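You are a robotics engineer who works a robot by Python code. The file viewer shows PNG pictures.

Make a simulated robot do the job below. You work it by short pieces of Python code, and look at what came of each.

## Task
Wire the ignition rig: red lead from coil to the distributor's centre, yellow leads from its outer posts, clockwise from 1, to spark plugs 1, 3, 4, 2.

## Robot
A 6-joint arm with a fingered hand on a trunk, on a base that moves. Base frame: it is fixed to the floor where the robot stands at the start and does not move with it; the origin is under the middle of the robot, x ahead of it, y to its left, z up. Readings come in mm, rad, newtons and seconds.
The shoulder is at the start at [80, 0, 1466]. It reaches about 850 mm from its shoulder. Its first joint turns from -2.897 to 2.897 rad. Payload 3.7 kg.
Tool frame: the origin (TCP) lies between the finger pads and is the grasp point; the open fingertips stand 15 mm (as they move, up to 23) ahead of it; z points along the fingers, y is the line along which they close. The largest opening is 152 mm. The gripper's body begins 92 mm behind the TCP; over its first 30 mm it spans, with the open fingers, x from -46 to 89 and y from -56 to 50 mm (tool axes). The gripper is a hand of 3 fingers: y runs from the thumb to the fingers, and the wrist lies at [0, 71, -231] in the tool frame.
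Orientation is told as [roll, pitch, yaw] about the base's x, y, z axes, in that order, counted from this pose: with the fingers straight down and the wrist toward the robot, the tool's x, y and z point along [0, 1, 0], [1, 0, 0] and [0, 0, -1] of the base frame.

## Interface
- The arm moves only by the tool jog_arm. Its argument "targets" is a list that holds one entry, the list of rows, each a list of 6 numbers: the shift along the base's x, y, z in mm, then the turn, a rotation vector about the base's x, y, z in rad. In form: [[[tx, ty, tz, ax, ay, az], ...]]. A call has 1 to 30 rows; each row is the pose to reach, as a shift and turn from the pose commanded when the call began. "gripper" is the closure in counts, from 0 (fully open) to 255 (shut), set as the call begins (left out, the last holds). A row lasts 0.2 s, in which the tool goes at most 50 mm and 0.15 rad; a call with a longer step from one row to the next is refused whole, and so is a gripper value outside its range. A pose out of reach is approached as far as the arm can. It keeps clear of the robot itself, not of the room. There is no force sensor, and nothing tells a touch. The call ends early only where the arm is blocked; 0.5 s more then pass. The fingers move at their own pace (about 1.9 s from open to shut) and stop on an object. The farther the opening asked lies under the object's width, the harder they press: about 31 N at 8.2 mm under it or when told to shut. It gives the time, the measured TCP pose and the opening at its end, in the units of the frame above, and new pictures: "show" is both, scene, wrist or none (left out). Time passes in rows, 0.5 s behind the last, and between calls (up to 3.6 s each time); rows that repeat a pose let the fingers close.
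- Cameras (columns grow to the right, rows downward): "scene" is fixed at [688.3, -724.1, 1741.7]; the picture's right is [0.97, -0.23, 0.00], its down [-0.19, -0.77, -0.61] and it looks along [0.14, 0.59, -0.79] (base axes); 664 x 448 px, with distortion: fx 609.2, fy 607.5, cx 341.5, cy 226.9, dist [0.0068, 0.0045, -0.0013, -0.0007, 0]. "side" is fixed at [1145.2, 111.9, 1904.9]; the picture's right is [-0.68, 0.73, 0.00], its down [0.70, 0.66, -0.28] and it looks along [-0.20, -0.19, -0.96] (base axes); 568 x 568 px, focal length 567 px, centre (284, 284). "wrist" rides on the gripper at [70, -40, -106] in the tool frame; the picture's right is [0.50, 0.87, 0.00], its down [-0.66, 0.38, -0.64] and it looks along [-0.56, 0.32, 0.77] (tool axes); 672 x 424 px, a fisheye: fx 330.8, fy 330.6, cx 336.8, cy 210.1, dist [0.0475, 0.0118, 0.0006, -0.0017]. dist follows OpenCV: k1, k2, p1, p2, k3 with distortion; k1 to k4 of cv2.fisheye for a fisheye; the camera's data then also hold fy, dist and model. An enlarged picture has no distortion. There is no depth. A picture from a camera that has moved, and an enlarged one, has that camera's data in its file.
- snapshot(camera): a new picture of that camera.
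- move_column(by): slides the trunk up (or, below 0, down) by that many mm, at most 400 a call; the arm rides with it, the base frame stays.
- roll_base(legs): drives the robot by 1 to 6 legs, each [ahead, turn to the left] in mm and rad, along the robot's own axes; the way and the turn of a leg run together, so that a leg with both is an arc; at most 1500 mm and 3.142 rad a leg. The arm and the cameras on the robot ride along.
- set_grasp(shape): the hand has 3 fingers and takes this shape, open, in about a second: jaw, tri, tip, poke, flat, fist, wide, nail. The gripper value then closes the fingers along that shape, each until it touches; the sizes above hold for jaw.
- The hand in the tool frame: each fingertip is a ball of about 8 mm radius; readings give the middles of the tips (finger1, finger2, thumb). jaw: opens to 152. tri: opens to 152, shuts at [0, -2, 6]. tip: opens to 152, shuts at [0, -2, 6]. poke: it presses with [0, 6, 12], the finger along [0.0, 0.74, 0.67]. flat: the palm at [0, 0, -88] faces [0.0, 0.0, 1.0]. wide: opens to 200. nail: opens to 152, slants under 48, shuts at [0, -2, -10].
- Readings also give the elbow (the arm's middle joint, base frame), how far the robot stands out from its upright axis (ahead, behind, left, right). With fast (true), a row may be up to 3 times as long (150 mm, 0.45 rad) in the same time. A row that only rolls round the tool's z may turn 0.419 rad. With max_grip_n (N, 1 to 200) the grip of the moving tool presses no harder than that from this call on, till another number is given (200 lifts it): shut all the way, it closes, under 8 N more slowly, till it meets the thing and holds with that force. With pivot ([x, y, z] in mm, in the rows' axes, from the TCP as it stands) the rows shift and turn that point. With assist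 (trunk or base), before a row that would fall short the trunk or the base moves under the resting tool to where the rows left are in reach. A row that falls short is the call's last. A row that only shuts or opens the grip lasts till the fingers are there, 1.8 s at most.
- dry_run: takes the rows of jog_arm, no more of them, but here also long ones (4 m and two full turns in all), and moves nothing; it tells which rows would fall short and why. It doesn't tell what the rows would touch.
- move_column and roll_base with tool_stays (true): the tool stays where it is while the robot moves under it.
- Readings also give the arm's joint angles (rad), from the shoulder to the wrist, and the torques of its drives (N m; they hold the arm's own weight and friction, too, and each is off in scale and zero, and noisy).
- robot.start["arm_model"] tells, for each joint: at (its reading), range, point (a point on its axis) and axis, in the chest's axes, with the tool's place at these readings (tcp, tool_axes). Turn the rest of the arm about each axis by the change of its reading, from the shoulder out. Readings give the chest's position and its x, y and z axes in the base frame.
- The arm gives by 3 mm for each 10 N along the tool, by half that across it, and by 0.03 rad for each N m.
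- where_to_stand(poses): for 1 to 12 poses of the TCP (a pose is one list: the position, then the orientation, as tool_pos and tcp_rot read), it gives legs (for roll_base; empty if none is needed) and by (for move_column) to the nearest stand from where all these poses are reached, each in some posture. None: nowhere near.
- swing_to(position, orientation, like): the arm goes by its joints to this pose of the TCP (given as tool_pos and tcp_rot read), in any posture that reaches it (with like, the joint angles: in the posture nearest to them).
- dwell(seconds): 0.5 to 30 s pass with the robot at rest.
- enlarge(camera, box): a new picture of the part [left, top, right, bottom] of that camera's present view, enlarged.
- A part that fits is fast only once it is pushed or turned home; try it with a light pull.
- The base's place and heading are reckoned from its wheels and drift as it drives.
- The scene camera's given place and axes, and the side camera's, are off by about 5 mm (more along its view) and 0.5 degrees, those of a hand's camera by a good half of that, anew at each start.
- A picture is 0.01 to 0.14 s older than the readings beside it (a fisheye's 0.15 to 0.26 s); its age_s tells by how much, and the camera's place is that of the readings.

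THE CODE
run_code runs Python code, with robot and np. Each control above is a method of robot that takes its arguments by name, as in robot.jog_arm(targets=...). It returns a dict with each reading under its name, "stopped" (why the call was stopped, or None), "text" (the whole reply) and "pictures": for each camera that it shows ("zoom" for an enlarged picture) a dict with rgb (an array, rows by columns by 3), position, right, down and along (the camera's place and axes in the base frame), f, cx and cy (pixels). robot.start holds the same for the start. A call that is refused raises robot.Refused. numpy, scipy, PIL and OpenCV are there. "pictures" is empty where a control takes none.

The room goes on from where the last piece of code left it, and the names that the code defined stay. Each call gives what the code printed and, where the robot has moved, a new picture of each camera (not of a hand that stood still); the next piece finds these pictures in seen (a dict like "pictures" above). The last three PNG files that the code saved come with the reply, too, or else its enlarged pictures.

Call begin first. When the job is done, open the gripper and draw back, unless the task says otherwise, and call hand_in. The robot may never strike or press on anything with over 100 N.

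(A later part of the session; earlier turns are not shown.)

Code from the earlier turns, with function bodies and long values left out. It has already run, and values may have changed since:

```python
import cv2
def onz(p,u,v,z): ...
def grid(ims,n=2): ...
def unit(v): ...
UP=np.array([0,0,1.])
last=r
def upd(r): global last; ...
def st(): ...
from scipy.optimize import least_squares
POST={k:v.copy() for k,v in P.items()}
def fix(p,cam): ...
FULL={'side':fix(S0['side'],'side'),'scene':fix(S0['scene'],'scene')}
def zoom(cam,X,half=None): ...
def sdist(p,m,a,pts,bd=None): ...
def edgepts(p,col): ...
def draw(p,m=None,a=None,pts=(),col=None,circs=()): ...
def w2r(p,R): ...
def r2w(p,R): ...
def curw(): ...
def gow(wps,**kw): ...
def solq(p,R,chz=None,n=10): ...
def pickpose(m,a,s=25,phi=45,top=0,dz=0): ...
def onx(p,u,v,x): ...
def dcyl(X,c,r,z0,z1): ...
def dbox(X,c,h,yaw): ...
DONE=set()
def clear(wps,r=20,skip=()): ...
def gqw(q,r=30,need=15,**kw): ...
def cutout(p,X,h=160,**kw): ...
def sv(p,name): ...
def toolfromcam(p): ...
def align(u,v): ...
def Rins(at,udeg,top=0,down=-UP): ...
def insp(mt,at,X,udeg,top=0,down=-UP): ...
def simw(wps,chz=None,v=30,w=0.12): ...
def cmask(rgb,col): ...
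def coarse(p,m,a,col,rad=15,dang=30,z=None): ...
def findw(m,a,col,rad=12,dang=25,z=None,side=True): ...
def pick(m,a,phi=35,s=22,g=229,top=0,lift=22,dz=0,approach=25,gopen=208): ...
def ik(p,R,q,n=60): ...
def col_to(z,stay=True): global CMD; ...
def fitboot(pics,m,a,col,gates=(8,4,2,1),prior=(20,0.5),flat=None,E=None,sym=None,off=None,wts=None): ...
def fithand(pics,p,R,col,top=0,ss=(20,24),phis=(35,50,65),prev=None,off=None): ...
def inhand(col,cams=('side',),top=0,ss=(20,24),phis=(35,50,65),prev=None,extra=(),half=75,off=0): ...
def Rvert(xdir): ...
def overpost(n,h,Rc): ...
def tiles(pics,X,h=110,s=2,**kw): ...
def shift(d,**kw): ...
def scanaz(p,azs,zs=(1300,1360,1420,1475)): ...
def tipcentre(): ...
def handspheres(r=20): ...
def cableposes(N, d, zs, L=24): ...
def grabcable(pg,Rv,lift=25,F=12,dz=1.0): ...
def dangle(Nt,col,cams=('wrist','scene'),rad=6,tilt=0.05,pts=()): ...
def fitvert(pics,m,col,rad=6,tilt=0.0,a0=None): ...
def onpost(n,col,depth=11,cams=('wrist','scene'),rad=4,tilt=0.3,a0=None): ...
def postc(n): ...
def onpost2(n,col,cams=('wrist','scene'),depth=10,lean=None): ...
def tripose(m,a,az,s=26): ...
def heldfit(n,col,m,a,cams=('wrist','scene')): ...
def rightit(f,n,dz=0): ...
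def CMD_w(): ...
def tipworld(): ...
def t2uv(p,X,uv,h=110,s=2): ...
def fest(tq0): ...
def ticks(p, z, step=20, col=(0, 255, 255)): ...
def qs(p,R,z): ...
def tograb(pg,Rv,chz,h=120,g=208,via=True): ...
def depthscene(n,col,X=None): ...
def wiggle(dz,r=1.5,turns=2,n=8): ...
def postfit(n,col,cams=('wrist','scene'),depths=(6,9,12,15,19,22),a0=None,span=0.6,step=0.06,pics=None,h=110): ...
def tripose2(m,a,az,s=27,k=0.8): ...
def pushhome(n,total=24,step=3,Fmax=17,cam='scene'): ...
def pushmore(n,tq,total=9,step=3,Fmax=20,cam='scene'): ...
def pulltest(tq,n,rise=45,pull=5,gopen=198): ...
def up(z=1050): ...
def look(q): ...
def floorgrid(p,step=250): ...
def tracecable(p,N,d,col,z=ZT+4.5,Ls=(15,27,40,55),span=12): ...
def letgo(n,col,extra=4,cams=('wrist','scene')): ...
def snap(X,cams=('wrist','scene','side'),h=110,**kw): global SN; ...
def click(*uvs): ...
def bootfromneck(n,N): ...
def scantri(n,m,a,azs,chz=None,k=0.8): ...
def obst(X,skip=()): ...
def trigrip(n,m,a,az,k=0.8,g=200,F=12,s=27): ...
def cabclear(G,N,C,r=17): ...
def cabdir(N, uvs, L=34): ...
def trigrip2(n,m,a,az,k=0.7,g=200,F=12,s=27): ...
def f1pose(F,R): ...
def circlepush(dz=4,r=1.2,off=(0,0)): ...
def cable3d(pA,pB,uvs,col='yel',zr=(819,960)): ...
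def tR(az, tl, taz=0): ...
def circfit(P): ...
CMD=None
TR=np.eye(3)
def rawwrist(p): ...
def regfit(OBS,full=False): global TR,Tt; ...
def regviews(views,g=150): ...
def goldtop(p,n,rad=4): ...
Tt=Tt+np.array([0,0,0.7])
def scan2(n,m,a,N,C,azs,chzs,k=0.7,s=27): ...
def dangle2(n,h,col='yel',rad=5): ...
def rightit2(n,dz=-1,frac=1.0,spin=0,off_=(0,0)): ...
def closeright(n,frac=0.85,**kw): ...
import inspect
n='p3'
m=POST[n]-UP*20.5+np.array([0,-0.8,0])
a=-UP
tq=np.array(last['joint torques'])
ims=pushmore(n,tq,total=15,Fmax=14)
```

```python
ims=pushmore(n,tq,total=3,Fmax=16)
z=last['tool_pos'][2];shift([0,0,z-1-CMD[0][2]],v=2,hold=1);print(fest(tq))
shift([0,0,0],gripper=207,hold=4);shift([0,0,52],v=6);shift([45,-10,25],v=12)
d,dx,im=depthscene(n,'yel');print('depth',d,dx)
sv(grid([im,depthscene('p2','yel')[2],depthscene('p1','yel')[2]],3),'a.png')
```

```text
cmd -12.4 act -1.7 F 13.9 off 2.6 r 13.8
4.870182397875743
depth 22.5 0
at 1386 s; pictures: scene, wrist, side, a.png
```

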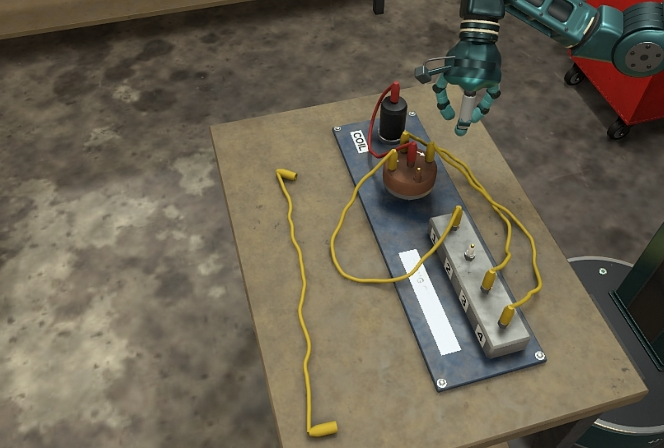

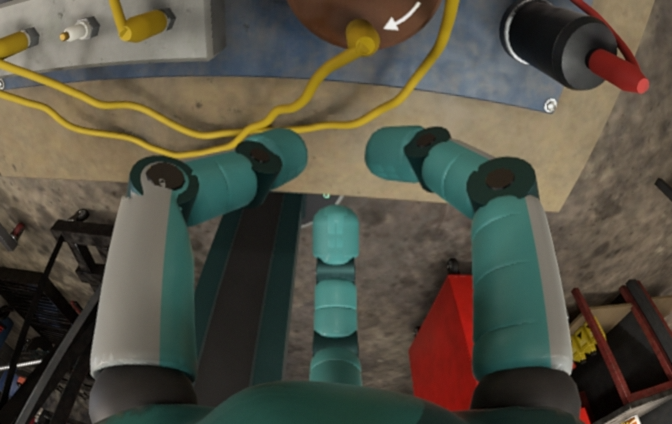

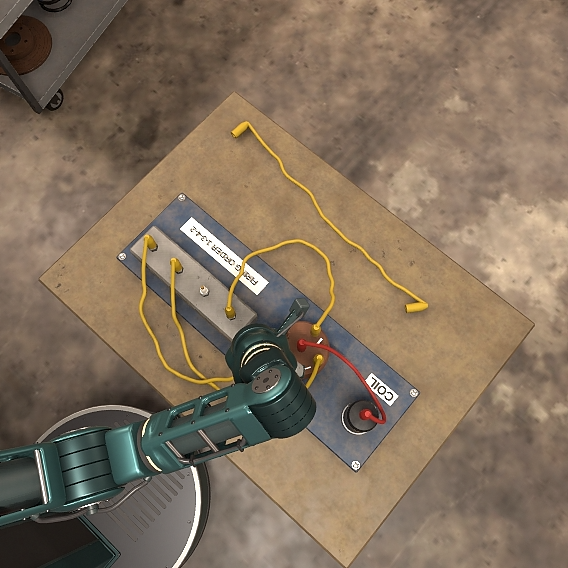

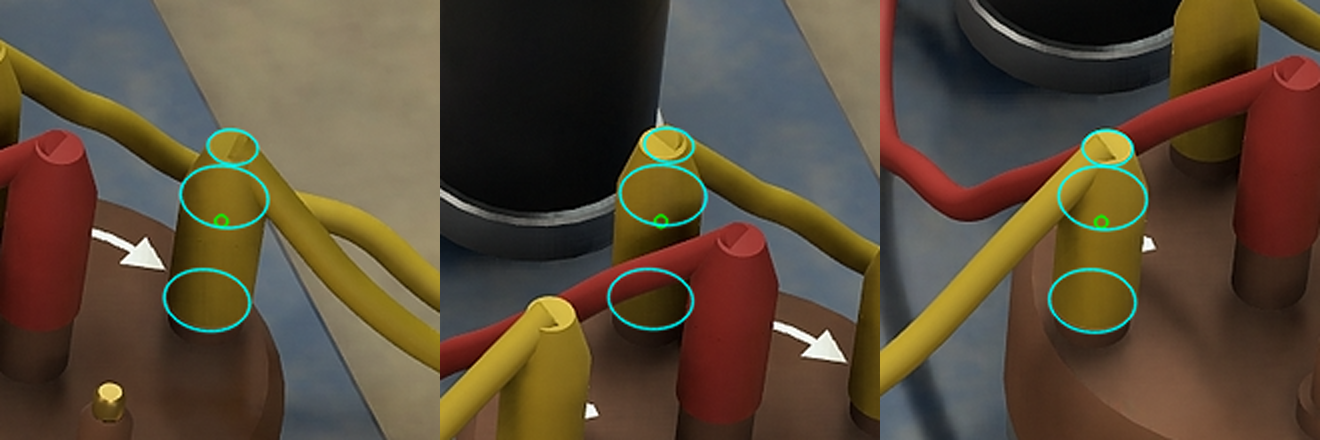

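```python
DONE.add('p3')
ims=[]
for nn in ['s1','s2','s3','s4']:
    pc=zoom('scene',POST[nn]-UP*10)
    ims+=tiles([pc],POST[nn]-UP*14,h=110,pts=[POST[nn],POST[nn]-UP*22,POST[nn]-UP*40])
for nn in ['coil','c']:
    pc=zoom('scene',POST[nn]-UP*10)
    ims+=tiles([pc],POST[nn]-UP*14,h=110,pts=[POST[nn],POST[nn]-UP*22,POST[nn]-UP*40])
sv(grid(ims,3),'a.png')
```

```text
at 1386 s; pictures: a.png
```

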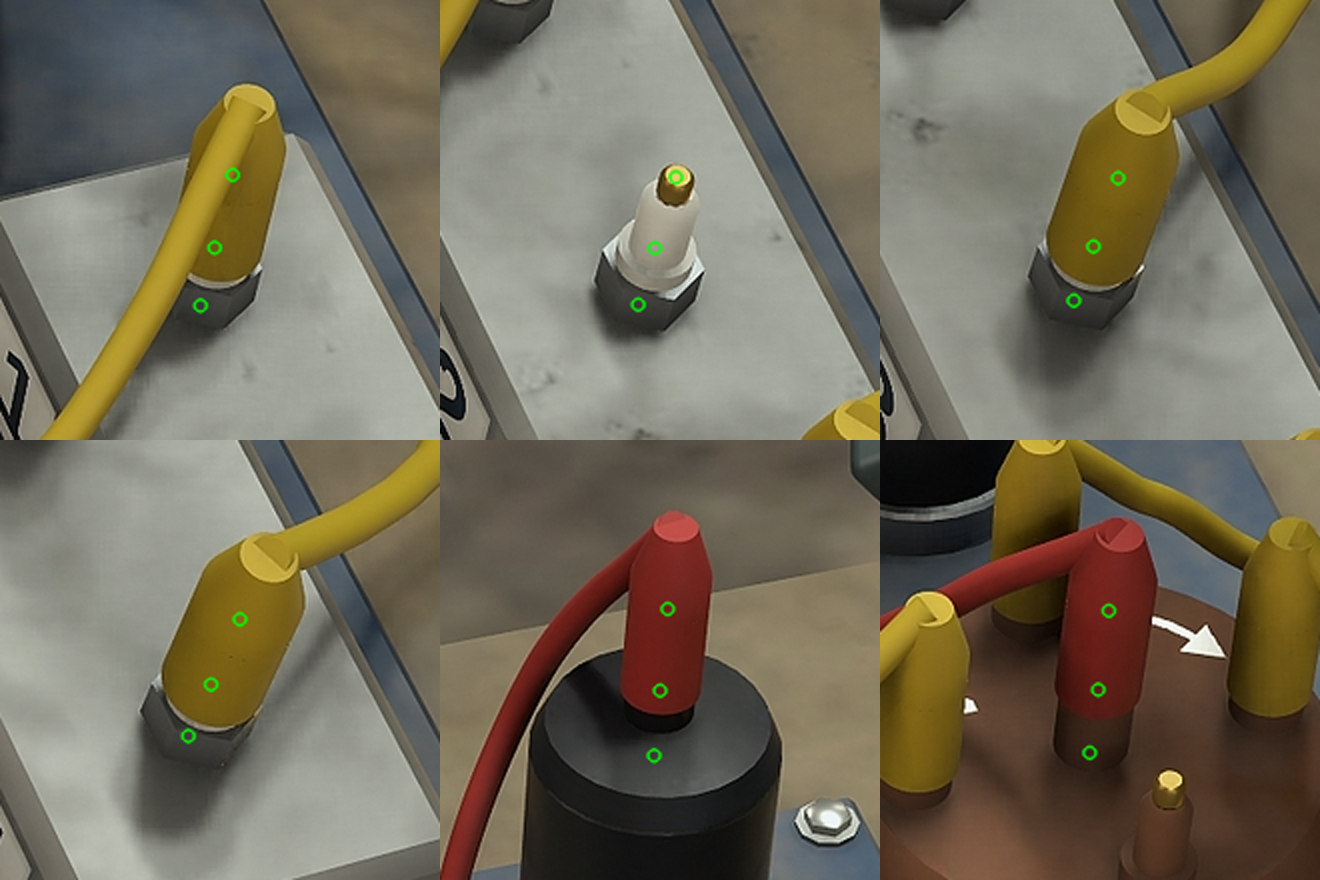

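```python
camt=np.array([70,-40,-106.]);alo=np.array([-0.56,0.32,0.77])
for P in ([1150,-230,930],[1130,-260,950],[1130,-200,950]):
  for az in (90,135,180,225,270,0):
    for tl in (0.6,0.9,1.2):
        R=tR(az,tl,180);p=np.array(P,float);cp=p+R@camt
        e=POST['s3']-UP*22-cp
        s=qs(p,R,1442)
        if s: print(P,az,tl,'cam',cp.round(),'dist',round(np.linalg.norm(e)),'elev',round(np.degrees(np.arcsin(-unit(e)[2]))),'offaxis',round(np.degrees(np.arccos(unit(e)@unit(R@alo)))),s[:2],clear([(p,R)],25)[:1])
```

```text
[1150, -230, 930] 90 0.6 cam [1177. -160. 1040.] dist 224 elev 44 offaxis 24 [(0.65, -2.19)] [(64.6, 's3')]
[1150, -230, 930] 90 0.9 cam [1208. -160. 1027.] dist 234 elev 37 offaxis 18 [(0.79, -1.09)] [(70.0, 's3')]
[1150, -230, 930] 90 1.2 cam [1234. -160. 1006.] dist 241 elev 30 offaxis 13 [(0.35, -0.58)] [(69.2, 'block')]
[1150, -230, 930] 135 0.6 cam [1146. -209. 1061.] dist 207 elev 59 offaxis 32 [(0.61, 1.98)] [(64.9, 's3')]
[1150, -230, 930] 135 0.9 cam [1185. -209. 1057.] dist 223 elev 50 offaxis 25 [(0.76, 0.81)] [(68.4, 's3')]
[1150, -230, 930] 135 1.2 cam [1221. -209. 1041.] dist 236 elev 41 offaxis 17 [(0.2, -0.3)] [(66.3, 'table')]
[1150, -230, 930] 180 0.6 cam [1152. -270. 1057.] dist 199 elev 60 offaxis 35 [(0.6, 1.33)] [(71.3, 'block')]
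[1150, -230, 930] 180 0.9 cam [1190. -270. 1051.] dist 216 elev 50 offaxis 29 [(0.66, 0.92)] [(72.8, 'block')]
[1150, -230, 930] 180 1.2 cam [1223. -270. 1034.] dist 227 elev 41 offaxis 23 [(0.77, 0.2)] [(68.9, 'block')]
[1150, -230, 930] 225 0.6 cam [1192. -308. 1029.] dist 207 elev 44 offaxis 32 [(0.25, 0.85)] [(62.8, 's3')]
[1150, -230, 930] 225 0.9 cam [1220. -308. 1013.] dist 216 elev 36 offaxis 29 [(0.58, 0.68)] [(68.1, 's3')]
[1150, -230, 930] 225 1.2 cam [1241. -308.  988.] dist 220 elev 28 offaxis 27 [(0.69, 0.44)] [(68.3, 'block')]
[1150, -230, 930] 270 0.9 cam [1258. -300.  965.] dist 224 elev 21 offaxis 25 [(0.38, 0.31)] [(70.6, 's3')]
[1150, -230, 930] 270 1.2 cam [1263. -300.  931.] dist 220 elev 12 offaxis 27 [(0.65, 0.45)] [(64.6, 'table')]
[1150, -230, 930] 0 0.6 cam [1268. -190.  978.] dist 246 elev 22 offaxis 4 [(0.33, -0.94)] [(62.9, 's3')]
[1150, -230, 930] 0 0.9 cam [1277. -190.  941.] dist 242 elev 13 offaxis 11 [(0.49, -0.54)] [(67.5, 's3')]
[1150, -230, 930] 0 1.2 cam [1274. -190.  903.] dist 234 elev 4 offaxis 18 [(0.55, -0.07)] [(67.9, 'block')]
[1130, -260, 950] 90 0.6 cam [1157. -190. 1060.] dist 216 elev 54 offaxis 22 [(0.64, -2.23)] [(47.0, 's3')]
[1130, -260, 950] 90 0.9 cam [1188. -190. 1047.] dist 224 elev 47 offaxis 18 [(0.83, -1.32)] [(54.5, 's3')]
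[1130, -260, 950] 90 1.2 cam [1214. -190. 1026.] dist 226 elev 38 offaxis 16 [(0.48, -0.73)] [(62.5, 's3')]
[1130, -260, 950] 135 0.6 cam [1126. -239. 1081.] dist 211 elev 69 offaxis 25 [(0.59, 2.25)] [(52.4, 's3')]
[1130, -260, 950] 135 0.9 cam [1165. -239. 1077.] dist 224 elev 59 offaxis 18 [(0.73, 1.29)] [(57.1, 's3')]
[1130, -260, 950] 180 0.6 cam [1132. -300. 1077.] dist 212 elev 65 offaxis 25 [(0.59, 1.48)] [(50.1, 's3')]
[1130, -260, 950] 180 0.9 cam [1170. -300. 1071.] dist 223 elev 56 offaxis 18 [(0.63, 1.13)] [(56.2, 's3')]
[1130, -260, 950] 180 1.2 cam [1203. -300. 1054.] dist 230 elev 47 offaxis 13 [(0.81, 0.43)] [(63.0, 's3')]
[1130, -260, 950] 225 0.6 cam [1172. -338. 1049.] dist 218 elev 49 offaxis 22 [(0.23, 0.96)] [(47.5, 's3')]
[1130, -260, 950] 225 0.9 cam [1200. -338. 1033.] dist 222 elev 42 offaxis 19 [(0.57, 0.81)] [(54.7, 's3')]
[1130, -260, 950] 225 1.2 cam [1221. -338. 1008.] dist 223 elev 34 offaxis 18 [(0.66, 0.65)] [(62.4, 's3')]
[1130, -260, 950] 270 0.9 cam [1238. -330.  985.] dist 222 elev 27 offaxis 19 [(0.3, 0.39)] [(59.2, 's3')]
[1130, -260, 950] 270 1.2 cam [1243. -330.  951.] dist 214 elev 18 offaxis 24 [(0.64, 0.52)] [(62.4, 'block')]
[1130, -260, 950] 0 0.6 cam [1248. -220.  998.] dist 230 elev 29 offaxis 13 [(0.25, -0.96)] [(49.4, 's3')]
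[1130, -260, 950] 0 0.9 cam [1257. -220.  961.] dist 222 elev 20 offaxis 19 [(0.41, -0.59)] [(55.6, 's3')]
[1130, -260, 950] 0 1.2 cam [1254. -220.  923.] dist 210 elev 10 offaxis 26 [(0.5, -0.14)] [(62.4, 's3')]
[1130, -200, 950] 90 0.6 cam [1157. -130. 1060.] dist 243 elev 46 offaxis 16 [(0.4, -2.6)] [(64.1, 's2')]
[1130, -200, 950] 90 0.9 cam [1188. -130. 1047.] dist 249 elev 41 offaxis 9 [(0.76, -1.02)] [(72.0, 's2')]
[1130, -200, 950] 90 1.2 cam [1214. -130. 1026.] dist 252 elev 34 offaxis 3 [(0.13, -0.39)] [(69.7, 'block')]
[1130, -200, 950] 135 0.6 cam [1126. -179. 1081.] dist 226 elev 61 offaxis 27 [(0.57, 1.89)] [(62.8, 's3')]
[1130, -200, 950] 135 0.9 cam [1165. -179. 1077.] dist 237 elev 54 offaxis 20 [(0.72, 1.04)] [(67.0, 's3')]
[1130, -200, 950] 135 1.2 cam [1201. -179. 1061.] dist 245 elev 46 offaxis 14 [(0.56, 0.06)] [(64.2, 'block')]
[1130, -200, 950] 180 0.6 cam [1132. -240. 1077.] dist 209 elev 67 offaxis 34 [(0.59, 1.3)] [(64.7, 's2')]
[1130, -200, 950] 180 0.9 cam [1170. -240. 1071.] dist 221 elev 57 offaxis 29 [(0.63, 0.9)] [(68.0, 's3')]
[1130, -200, 950] 180 1.2 cam [1203. -240. 1054.] dist 228 elev 48 offaxis 26 [(0.81, 0.28)] [(65.8, 'block')]
[1130, -200, 950] 225 0.6 cam [1172. -278. 1049.] dist 204 elev 54 offaxis 36 [(0.14, 0.8)] [(65.1, 's2')]
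[1130, -200, 950] 225 0.9 cam [1200. -278. 1033.] dist 209 elev 45 offaxis 34 [(0.52, 0.59)] [(71.8, 'block')]
[1130, -200, 950] 225 1.2 cam [1221. -278. 1008.] dist 210 elev 36 offaxis 34 [(0.64, 0.31)] [(67.0, 'block')]
[1130, -200, 950] 270 0.9 cam [1238. -270.  985.] dist 211 elev 28 offaxis 34 [(0.31, 0.18)] [(65.8, 's3')]
[1130, -200, 950] 270 1.2 cam [1243. -270.  951.] dist 203 elev 19 offaxis 37 [(0.59, 0.25)] [(64.0, 'block')]
[1130, -200, 950] 0 0.6 cam [1248. -160.  998.] dist 248 elev 27 offaxis 11 [(0.37, -1.08)] [(64.4, 's3')]
[1130, -200, 950] 0 0.9 cam [1257. -160.  961.] dist 241 elev 18 offaxis 18 [(0.59, -0.68)] [(69.5, 's3')]
[1130, -200, 950] 0 1.2 cam [1254. -160.  923.] dist 230 elev 10 offaxis 25 [(0.7, -0.18)] [(65.1, 'block')]
at 1386 s; pictures: none, as the robot has not moved
```

```python
p,R=curw()
wps=[(np.array([1120,-60,1040.]),R),(np.array([1140,-240,1020.]),tR(180,0.9,180)),(np.array([1140,-240,1000.]),tR(225,1.1,180)),(np.array([1140,-240,950.]),tR(270,1.2,180))]
print(simw(wps))
gow(wps,v=20,w=0.1,hold=3,gripper=120)
ims=[]
for nn in ['s1','s2','s3','s4']:
    pc=zoom('wrist',POST[nn]-UP*10,half=45)
    ims+=[cv2.resize(draw(pc,pts=[POST[nn],POST[nn]-UP*22]),None,fx=1,fy=1)]
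print([i.shape for i in ims])
sv(grid(ims,2),'a.png')
```

```text
((False, 1, array([ 0.481,  0.443,  0.   ,  1.691,  0.793, -2.007,  1.924])), [(66.3, 'p3'), (69.3, 's3'), (73.6, 'block')])
Traceback (most recent call last):
  File "code228", line 4, in <module>
    gow(wps,v=20,w=0.1,hold=3,gripper=120)
    ~~~^^^^^^^^^^^^^^^^^^^^^^^^^^^^^^^^^^^
  File "code17", line 7, in gow
    return go([w2r(p,R) for p,R in wps],**kw)
  File "code8", line 38, in go
    if not ok: raise Exception(f'row {m} of {len(rows)} not reachable, q={q}')
               ^^^^^^^^^^^^^^^^^^^^^^^^^^^^^^^^^^^^^^^^^^^^^^^^^^^^^^^^^^^^^^^
Exception: row 2 of 31 not reachable, q=[ 0.472  0.434  0.     1.717  0.797 -2.007  1.945]
at 1386 s; pictures: none, as the robot has not moved
```

```python
p,R=curw();print(p)
wps=[(p+[0,0,3],tR(157,0.35,180)),(np.array([1120,-100,1030.]),tR(165,0.7,180)),(np.array([1140,-240,1020.]),tR(180,0.9,180)),(np.array([1140,-240,1000.]),tR(225,1.1,180)),(np.array([1140,-240,950.]),tR(270,1.2,180))]
print(simw(wps))
gow(wps,v=20,w=0.1,hold=3,gripper=120)
ims=[]
for nn in ['s1','s2','s3','s4']:
    pc=zoom('wrist',POST[nn]-UP*10,half=45)
    ims+=[draw(pc,pts=[POST[nn],POST[nn]-UP*22])]
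print([i.shape for i in ims])
sv(grid(ims,2),'a.png')
```

```text
[1090.459    4.968 1007.574]
((True, 0.09682424390107114, array([-0.4  , -0.276,  0.   ,  1.958, -0.217, -1.227,  0.46 ])), [(51.8, 'p3'), (69.3, 's3'), (70.1, 'c')])
[(672, 672, 3), (672, 672, 3), (672, 672, 3), (672, 672, 3)]
at 1394 s; pictures: scene, wrist, side, a.png
```

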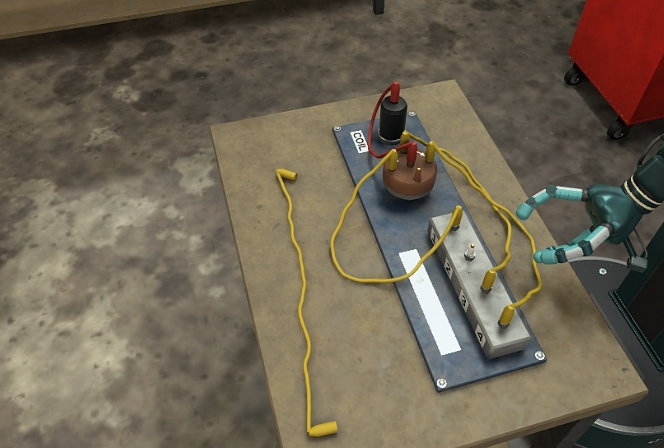

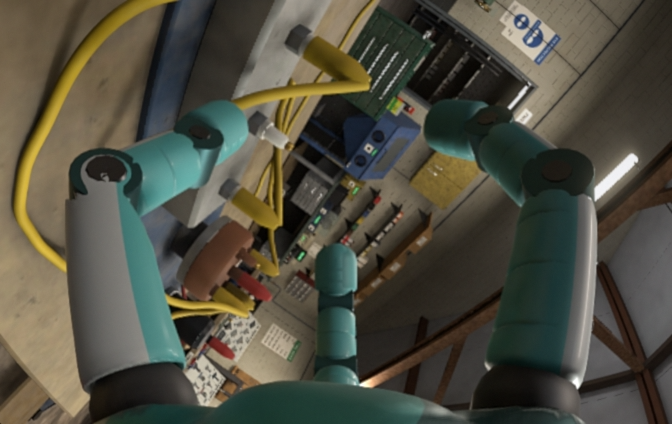

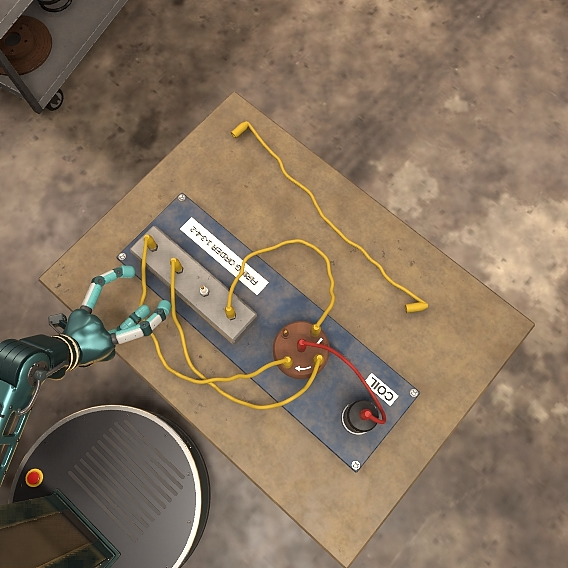

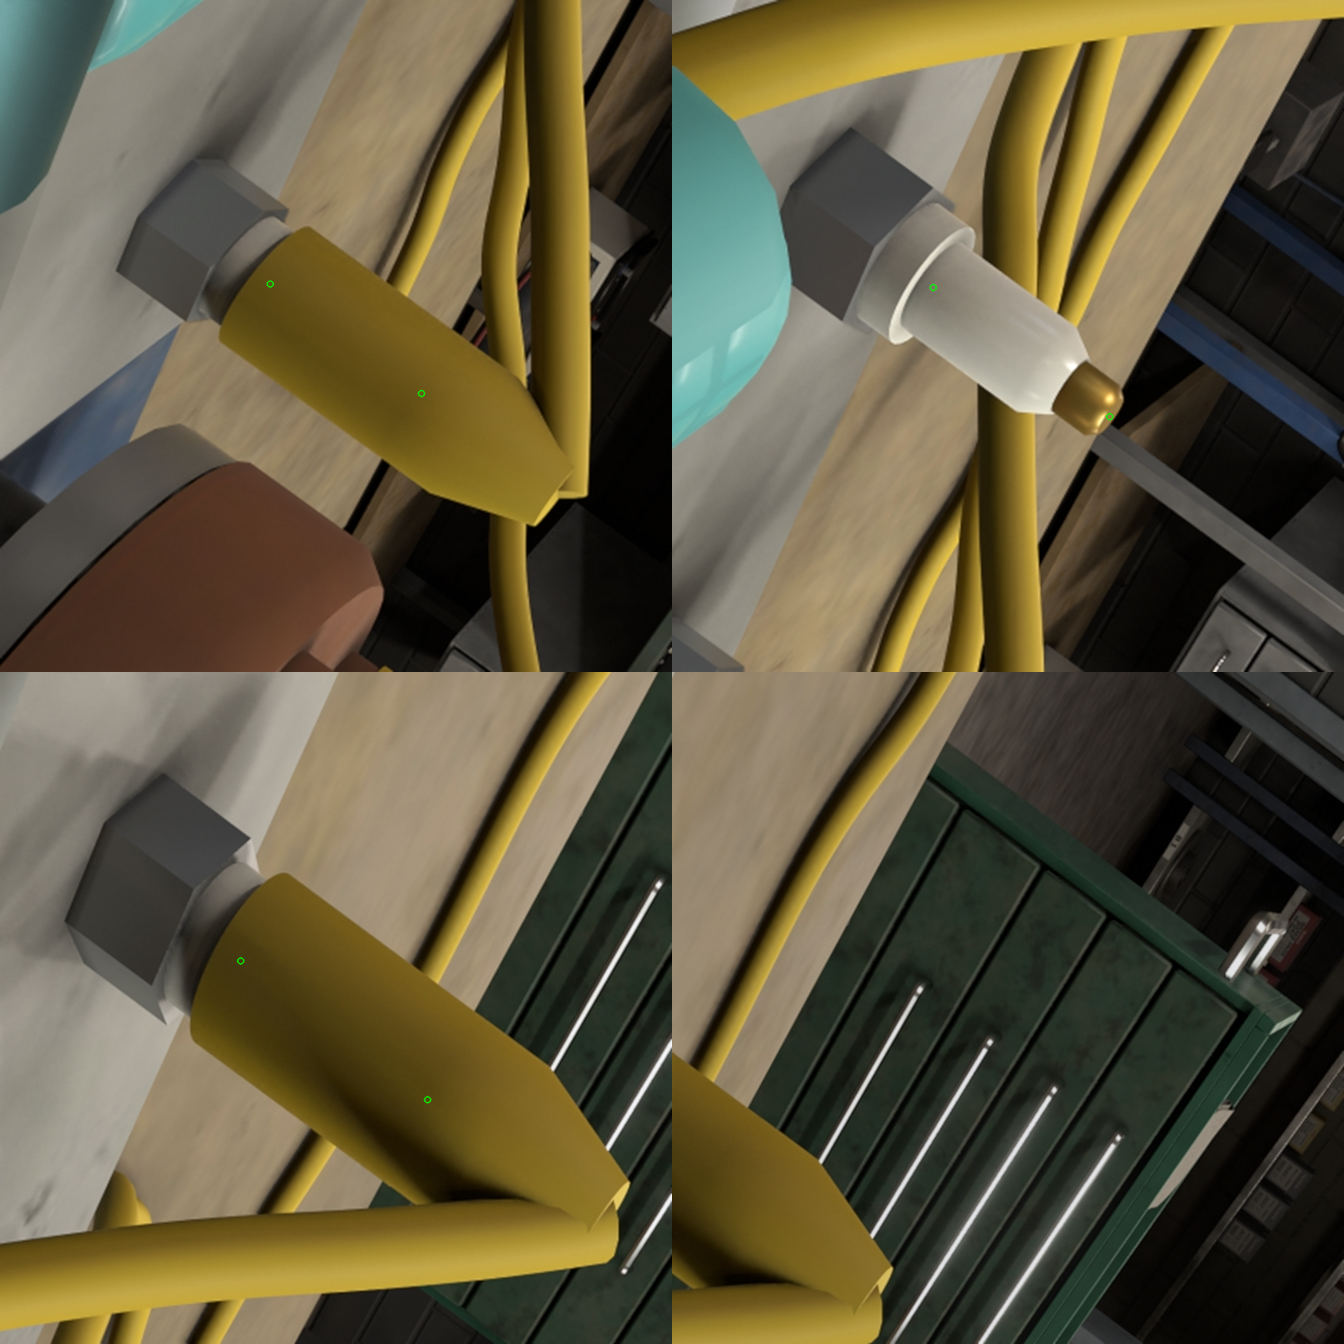

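```python
ims=[]
pc=zoom('wrist',POST['c']-UP*10,half=55);ims.append(draw(pc,pts=[POST['c'],POST['p3']]))
pc=zoom('wrist',POST['coil']-UP*10,half=40);ims.append(draw(pc,pts=[POST['coil']]))
p,R=curw();wps=[(p+[0,-80,0],R)];print(simw(wps))
gow(wps,v=20,hold=3)
for nn in ['s3','s4']:
    pc=zoom('wrist',POST[nn]-UP*10,half=45)
    ims+=[draw(pc,pts=[POST[nn],POST[nn]-UP*22])]
sv(grid(ims,2),'a.png')
```

```text
((True, 0.6387443400110098, array([-0.7  , -0.143,  0.   ,  1.844, -0.344, -1.328,  0.76 ])), [(66.7, 's4'), (69.8, 's3'), (72.0, 'block')])
at 1395 s; pictures: scene, wrist, side, a.png
```

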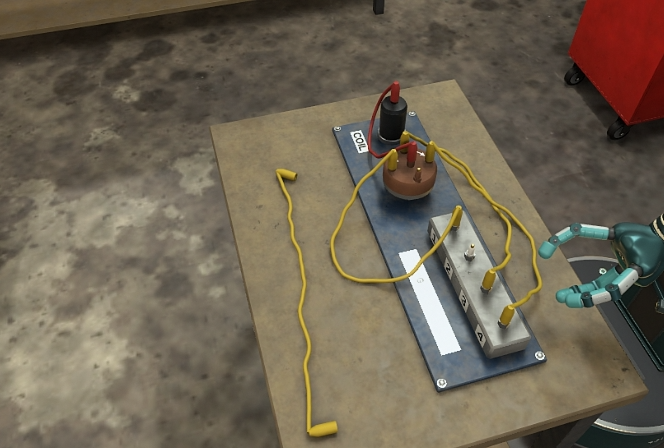

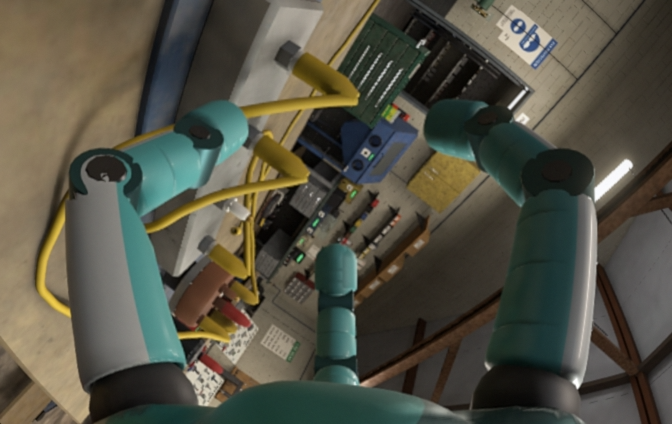

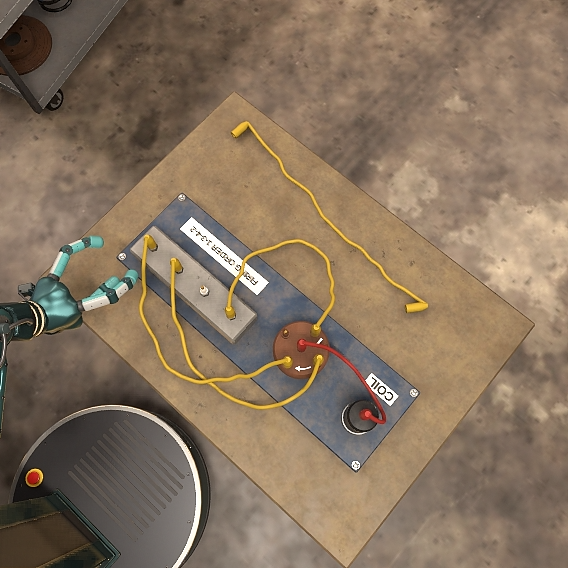

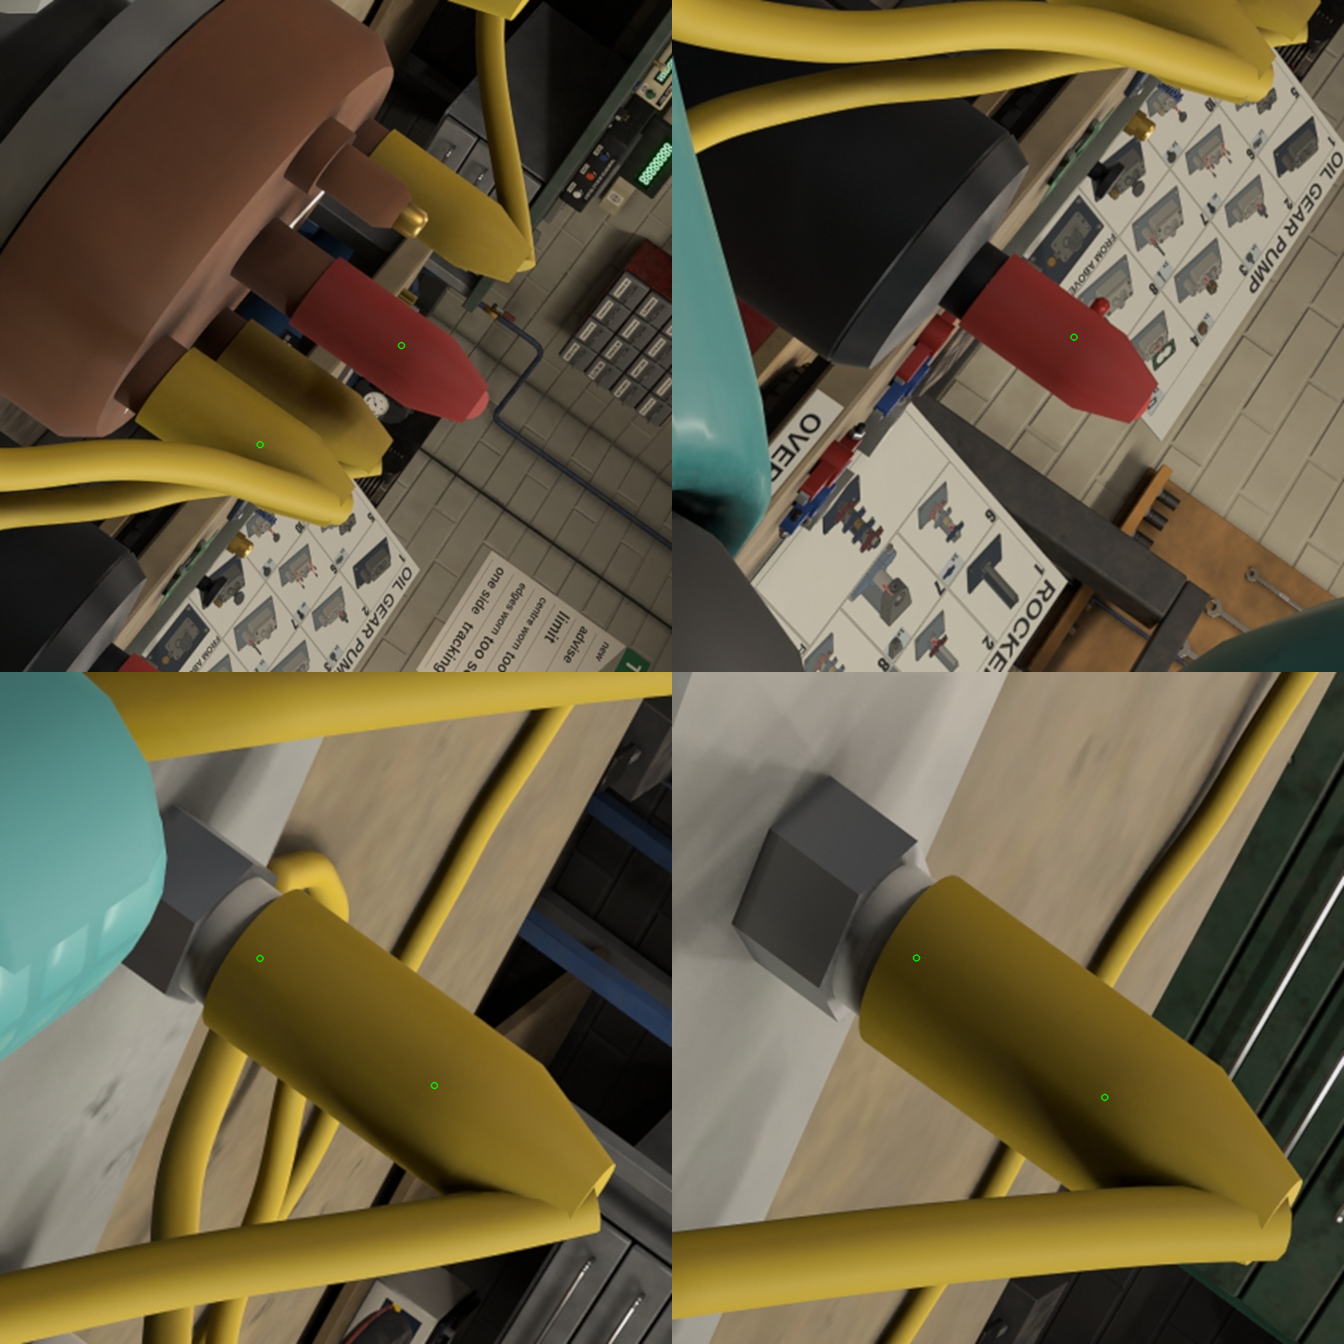

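```python
print([k for k in last.keys()])
p,R=curw()
wps=[(p+[0,0,70],R),(np.array([1170,-240,1080.]),tR(225,1.0,180)),(np.array([1200,-153,1120.]),tR(200,0.9,180))]
print(simw(wps))
gow(wps,v=20,w=0.1,hold=2,gripper=200)
st()
bk=[k for k in last.keys() if 'base' in k];print(bk,[last[k] for k in bk])
print([ (k,last[k]) for k in last if 'stands' in k or 'out' in k])
print(TR,Tt,np.arctan2(TR[1,0],TR[0,0]))
```

```text
['stopped', 'text', 't', 'tool_pos', 'tcp_rot', 'finger_gap', 'shape', 'fingertips', 'joint angles', 'joint torques', 'elbow', "joints allow a turn about the tool's z of", 'trunk travel left (down, up)', 'robot x, y, heading', 'stands out', 'chest position', 'chest axes', 'pictures']
((False, 11, array([ 0.129, -0.228,  0.   ,  2.566,  0.638, -1.834,  0.97 ])), [(73.4, 's4'), (88.0, 's3'), (89.4, 'block')])
Traceback (most recent call last):
  File "code231", line 5, in <module>
    gow(wps,v=20,w=0.1,hold=2,gripper=200)
    ~~~^^^^^^^^^^^^^^^^^^^^^^^^^^^^^^^^^^^
  File "code17", line 7, in gow
    return go([w2r(p,R) for p,R in wps],**kw)
  File "code8", line 38, in go
    if not ok: raise Exception(f'row {m} of {len(rows)} not reachable, q={q}')
               ^^^^^^^^^^^^^^^^^^^^^^^^^^^^^^^^^^^^^^^^^^^^^^^^^^^^^^^^^^^^^^^
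Exception: row 15 of 19 not reachable, q=[ 0.129 -0.228  0.     2.566  0.638 -1.834  0.97 ]
at 1395 s; pictures: none, as the robot has not moved
```

```python
p,R=curw()
wps=[(p+[0,0,70],R),(np.array([1130,-240,1080.]),tR(225,1.1,180)),(np.array([1130,-153,1110.]),tR(210,1.0,180))]
print(simw(wps))
gow(wps,v=20,w=0.1,hold=2,gripper=200)
st()
print(last['stands out'],last['robot x, y, heading'])
b=last['robot x, y, heading'];print('true',TR@np.array([b[0],b[1],0])+Tt,b[2]+np.arctan2(TR[1,0],TR[0,0]))
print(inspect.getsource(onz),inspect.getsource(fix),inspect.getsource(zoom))
sc=fix(robot.snapshot(camera='scene')['pictures']['scene'],'scene') if 'cam' in str(inspect.signature(fix)) else None
```

```text
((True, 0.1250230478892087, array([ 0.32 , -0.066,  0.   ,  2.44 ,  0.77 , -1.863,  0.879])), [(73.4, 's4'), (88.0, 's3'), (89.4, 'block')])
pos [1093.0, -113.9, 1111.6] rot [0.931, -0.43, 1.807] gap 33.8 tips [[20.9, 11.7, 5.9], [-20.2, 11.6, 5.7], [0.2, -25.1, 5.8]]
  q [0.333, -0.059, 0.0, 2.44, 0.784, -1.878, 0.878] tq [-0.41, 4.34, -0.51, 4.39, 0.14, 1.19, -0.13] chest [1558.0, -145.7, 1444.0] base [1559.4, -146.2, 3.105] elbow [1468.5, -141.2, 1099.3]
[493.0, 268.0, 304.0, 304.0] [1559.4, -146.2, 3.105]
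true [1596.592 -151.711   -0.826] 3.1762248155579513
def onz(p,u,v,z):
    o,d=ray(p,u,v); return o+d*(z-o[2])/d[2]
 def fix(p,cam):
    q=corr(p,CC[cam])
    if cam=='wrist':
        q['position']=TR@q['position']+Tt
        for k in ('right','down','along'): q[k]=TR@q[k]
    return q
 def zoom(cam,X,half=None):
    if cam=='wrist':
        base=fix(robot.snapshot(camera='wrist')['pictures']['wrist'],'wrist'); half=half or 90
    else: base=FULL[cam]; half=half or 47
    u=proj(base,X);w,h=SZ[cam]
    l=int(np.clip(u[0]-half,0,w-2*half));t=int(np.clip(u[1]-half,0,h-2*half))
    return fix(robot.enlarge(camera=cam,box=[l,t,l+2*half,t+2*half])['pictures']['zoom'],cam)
at 1399 s; pictures: scene, wrist, side
```

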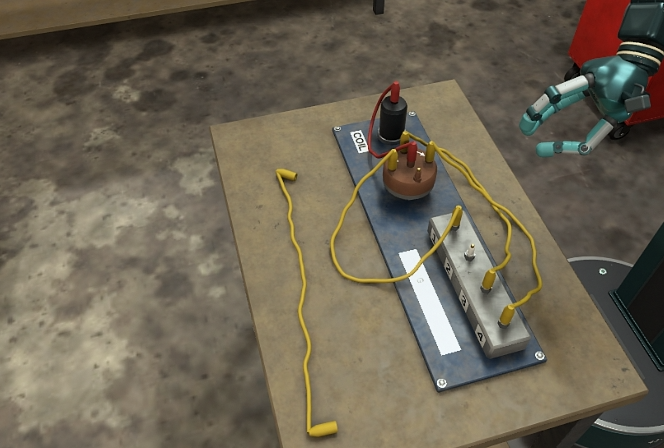

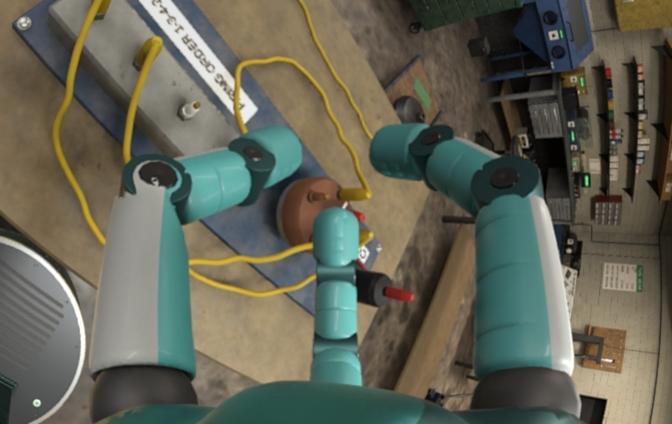

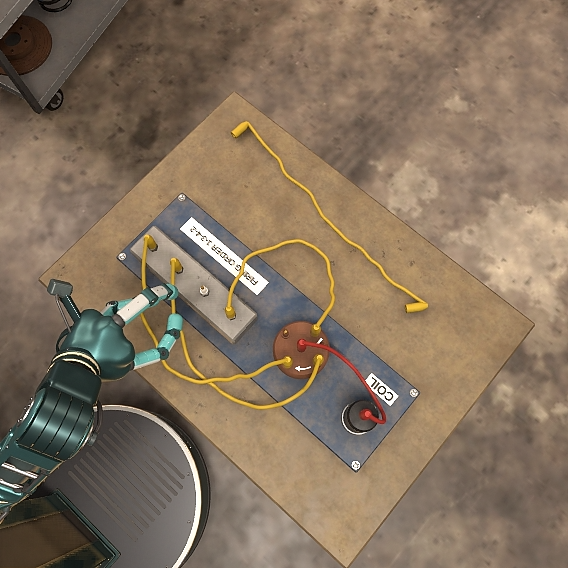

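```python
S=FULL['scene']
for nm,uv,z in [('cab caster1',(572,83),0),('cab caster2',(617,137),0),('bench leg',(378,13),0),('tbl c1',(211,126),818),('tbl c2',(455,80),818),('tbl c3',(648,394),818),('bench edge a',(0,38),850),('bench edge b',(290,0),850),('cab edge',(569,52),120),('cab edge',(655,137),120)]:
    print(nm,onz(S,*uv,z).round())
S=FULL['side']
for nm,uv,z in [('c',(234,93),818),('c',(535,325),818),('c',(39,281),818),('c',(347,567),818),('cart',(55,100),0)]:
    print(nm,onz(S,*uv,z).round())
```

```text
cab caster1 [2192. 1108.    0.]
cab caster2 [2213.  754.   -0.]
bench leg [1507. 1823.    0.]
tbl c1 [649. 302. 818.]
tbl c2 [1223.  323.  818.]
tbl c3 [1251. -477.  818.]
bench edge a [194. 690. 850.]
bench edge b [902. 689. 850.]
cab edge [2171. 1174.  120.]
cab edge [2247.  618.  120.]
c [ 679. -489.  818.]
c [648. 308. 818.]
c [1256. -469.  818.]
c [1222.  326.  818.]
cart [  823. -1423.     0.]
at 1399 s; pictures: none, as the robot has not moved
```

```python
r=upd(robot.roll_base(legs=[[-55,0],[0,-1.605],[1000,0],[0,1.571]]));CMD=None
print(r['stopped'],last['robot x, y, heading'])
b=last['robot x, y, heading'];print('true',TR@np.array([b[0],b[1],0])+Tt,b[2]+np.arctan2(TR[1,0],TR[0,0]))
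```

```text
None [1679.0, 879.3, 3.11]
true [1642.91   879.701   -0.826] 3.1812248155579512
at 1413 s; pictures: scene, wrist, side
```

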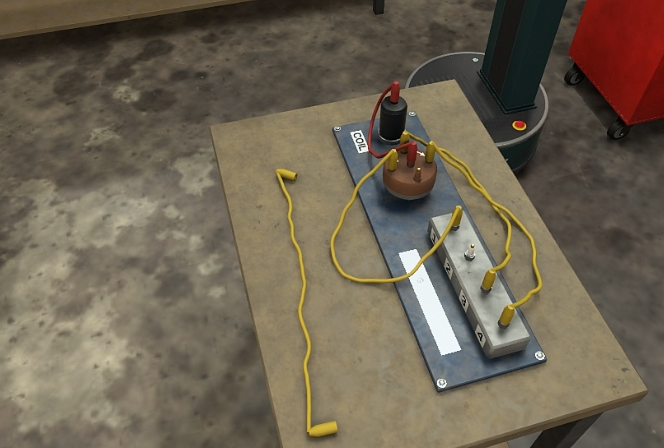

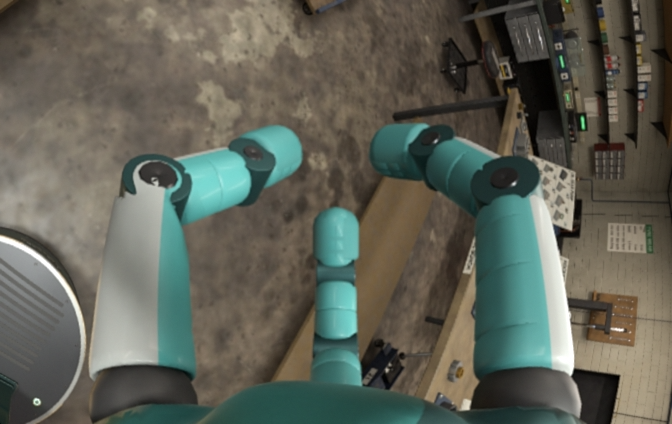

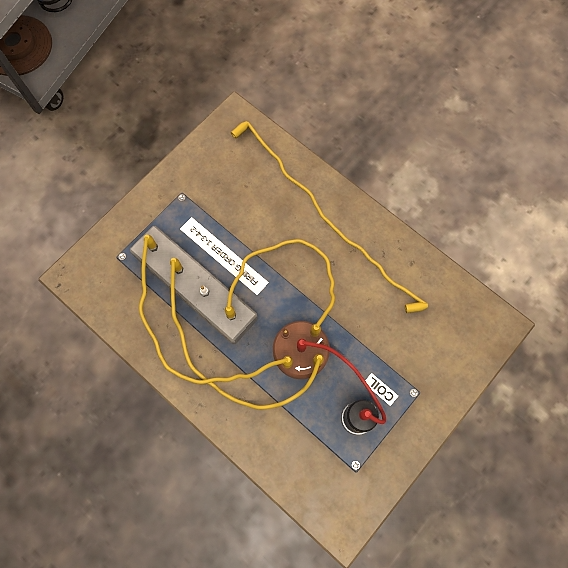

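```python
r=upd(robot.roll_base(legs=[[0,-0.03],[900,0]]));CMD=None
print(r['stopped'],last['robot x, y, heading'])
b=last['robot x, y, heading'];B=TR@np.array([b[0],b[1],0])+Tt;print('true',B,b[2]+np.arctan2(TR[1,0],TR[0,0]))
sc=fix(r['pictures']['scene'],'scene')
pts=[B+np.array([np.cos(t),np.sin(t),0])*268+UP*z for t in np.linspace(0,6.28,24) for z in (0,)]
im=cv2.resize(draw(sc,pts=pts),None,fx=2,fy=2);sv(im,'a.png')
```

```text
None [781.9, 941.3, 3.059]
true [743.672 877.702  -0.826] 3.1302248155579515
at 1418 s; pictures: scene, wrist, side, a.png
```

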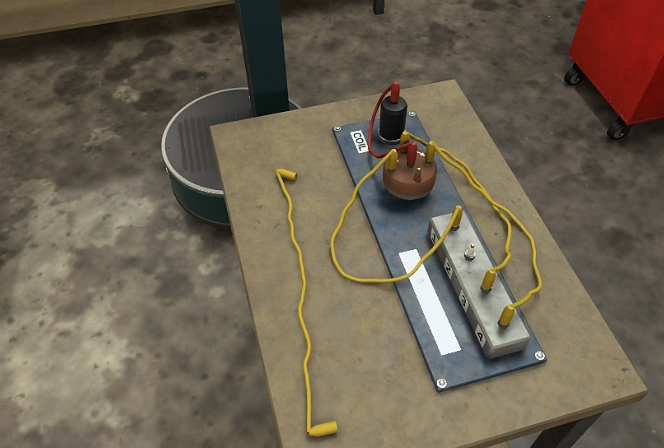

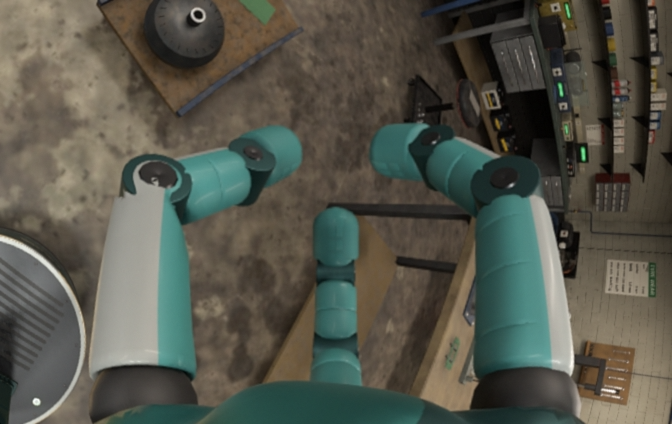

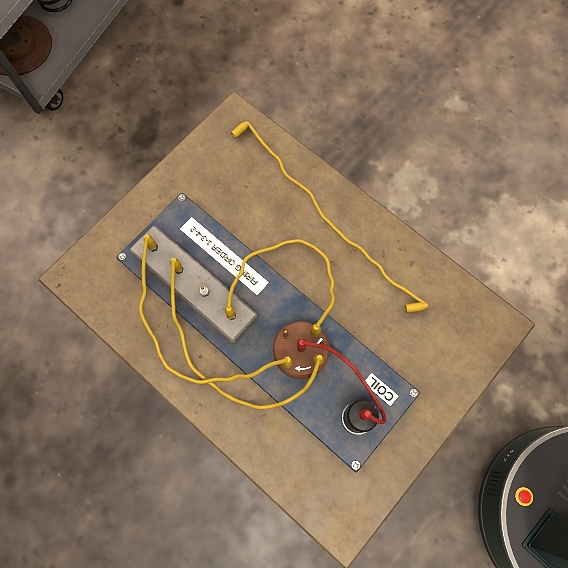

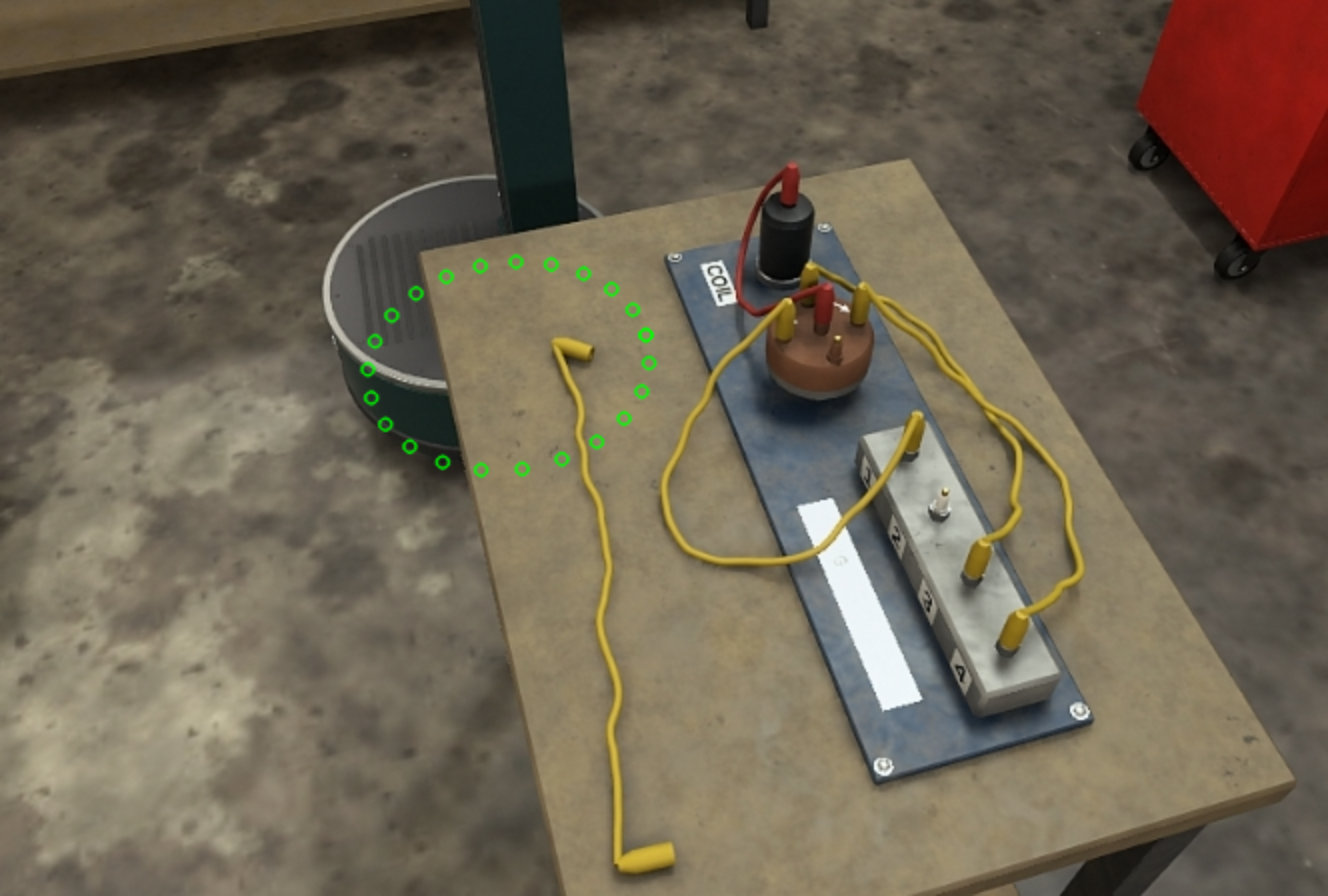

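```python
def basefit(sc_uv,sd_uv,x0):
    def res(x):
        o=[]
        for cam,uvs in (('scene',sc_uv),('side',sd_uv)):
            for uv in uvs:
                P=onz(FULL[cam],*uv,x[2]);o.append(np.hypot(P[0]-x[0],P[1]-x[1])-x[3])
        return o
    s=least_squares(res,x0);print(s.x.round(),s.fun.round());return s.x
xx=basefit([(163,148),(180,113),(215,92),(247,88.5),(180,180),(220,193),(299,107)],[(567,429),(535,441),(513,468),(502,510),(505,545),(513,567)],[700,880,250,270])
es=onz(FULL['side'],524,496,xx[2]+25);print('estop',es)
```

```text
[714. 873. 230. 263.] [-1. -4.  5.  0.  4. -2. -3. -2.  3. -0. -2.  1.  2.]
estop [796.69  671.445 255.218]
at 1418 s; pictures: none, as the robot has not moved
```

```python
e0=onz(FULL['side'],34,478,255);rel_=np.arctan2(e0[1]+151.7,e0[0]-1596.6)-3.176;print(e0,rel_%(2*np.pi),np.hypot(e0[1]+151.7,e0[0]-1596.6))
hdg=(np.arctan2(es[1]-xx[1],es[0]-xx[0])-rel_)%(2*np.pi);print('heading',hdg)
t=np.pi-hdg
r=upd(robot.roll_base(legs=[[0,float(t)],[float(470*np.pi/2),1.571]]));CMD=None
print(r['stopped'],last['robot x, y, heading'])
```

```text
[1687.21  -340.102  255.   ] 1.9846713984398692 209.05886063491607
heading 3.117282807140722
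None [287.3, 482.4, -1.593]
at 1423 s; pictures: scene, wrist, side
```

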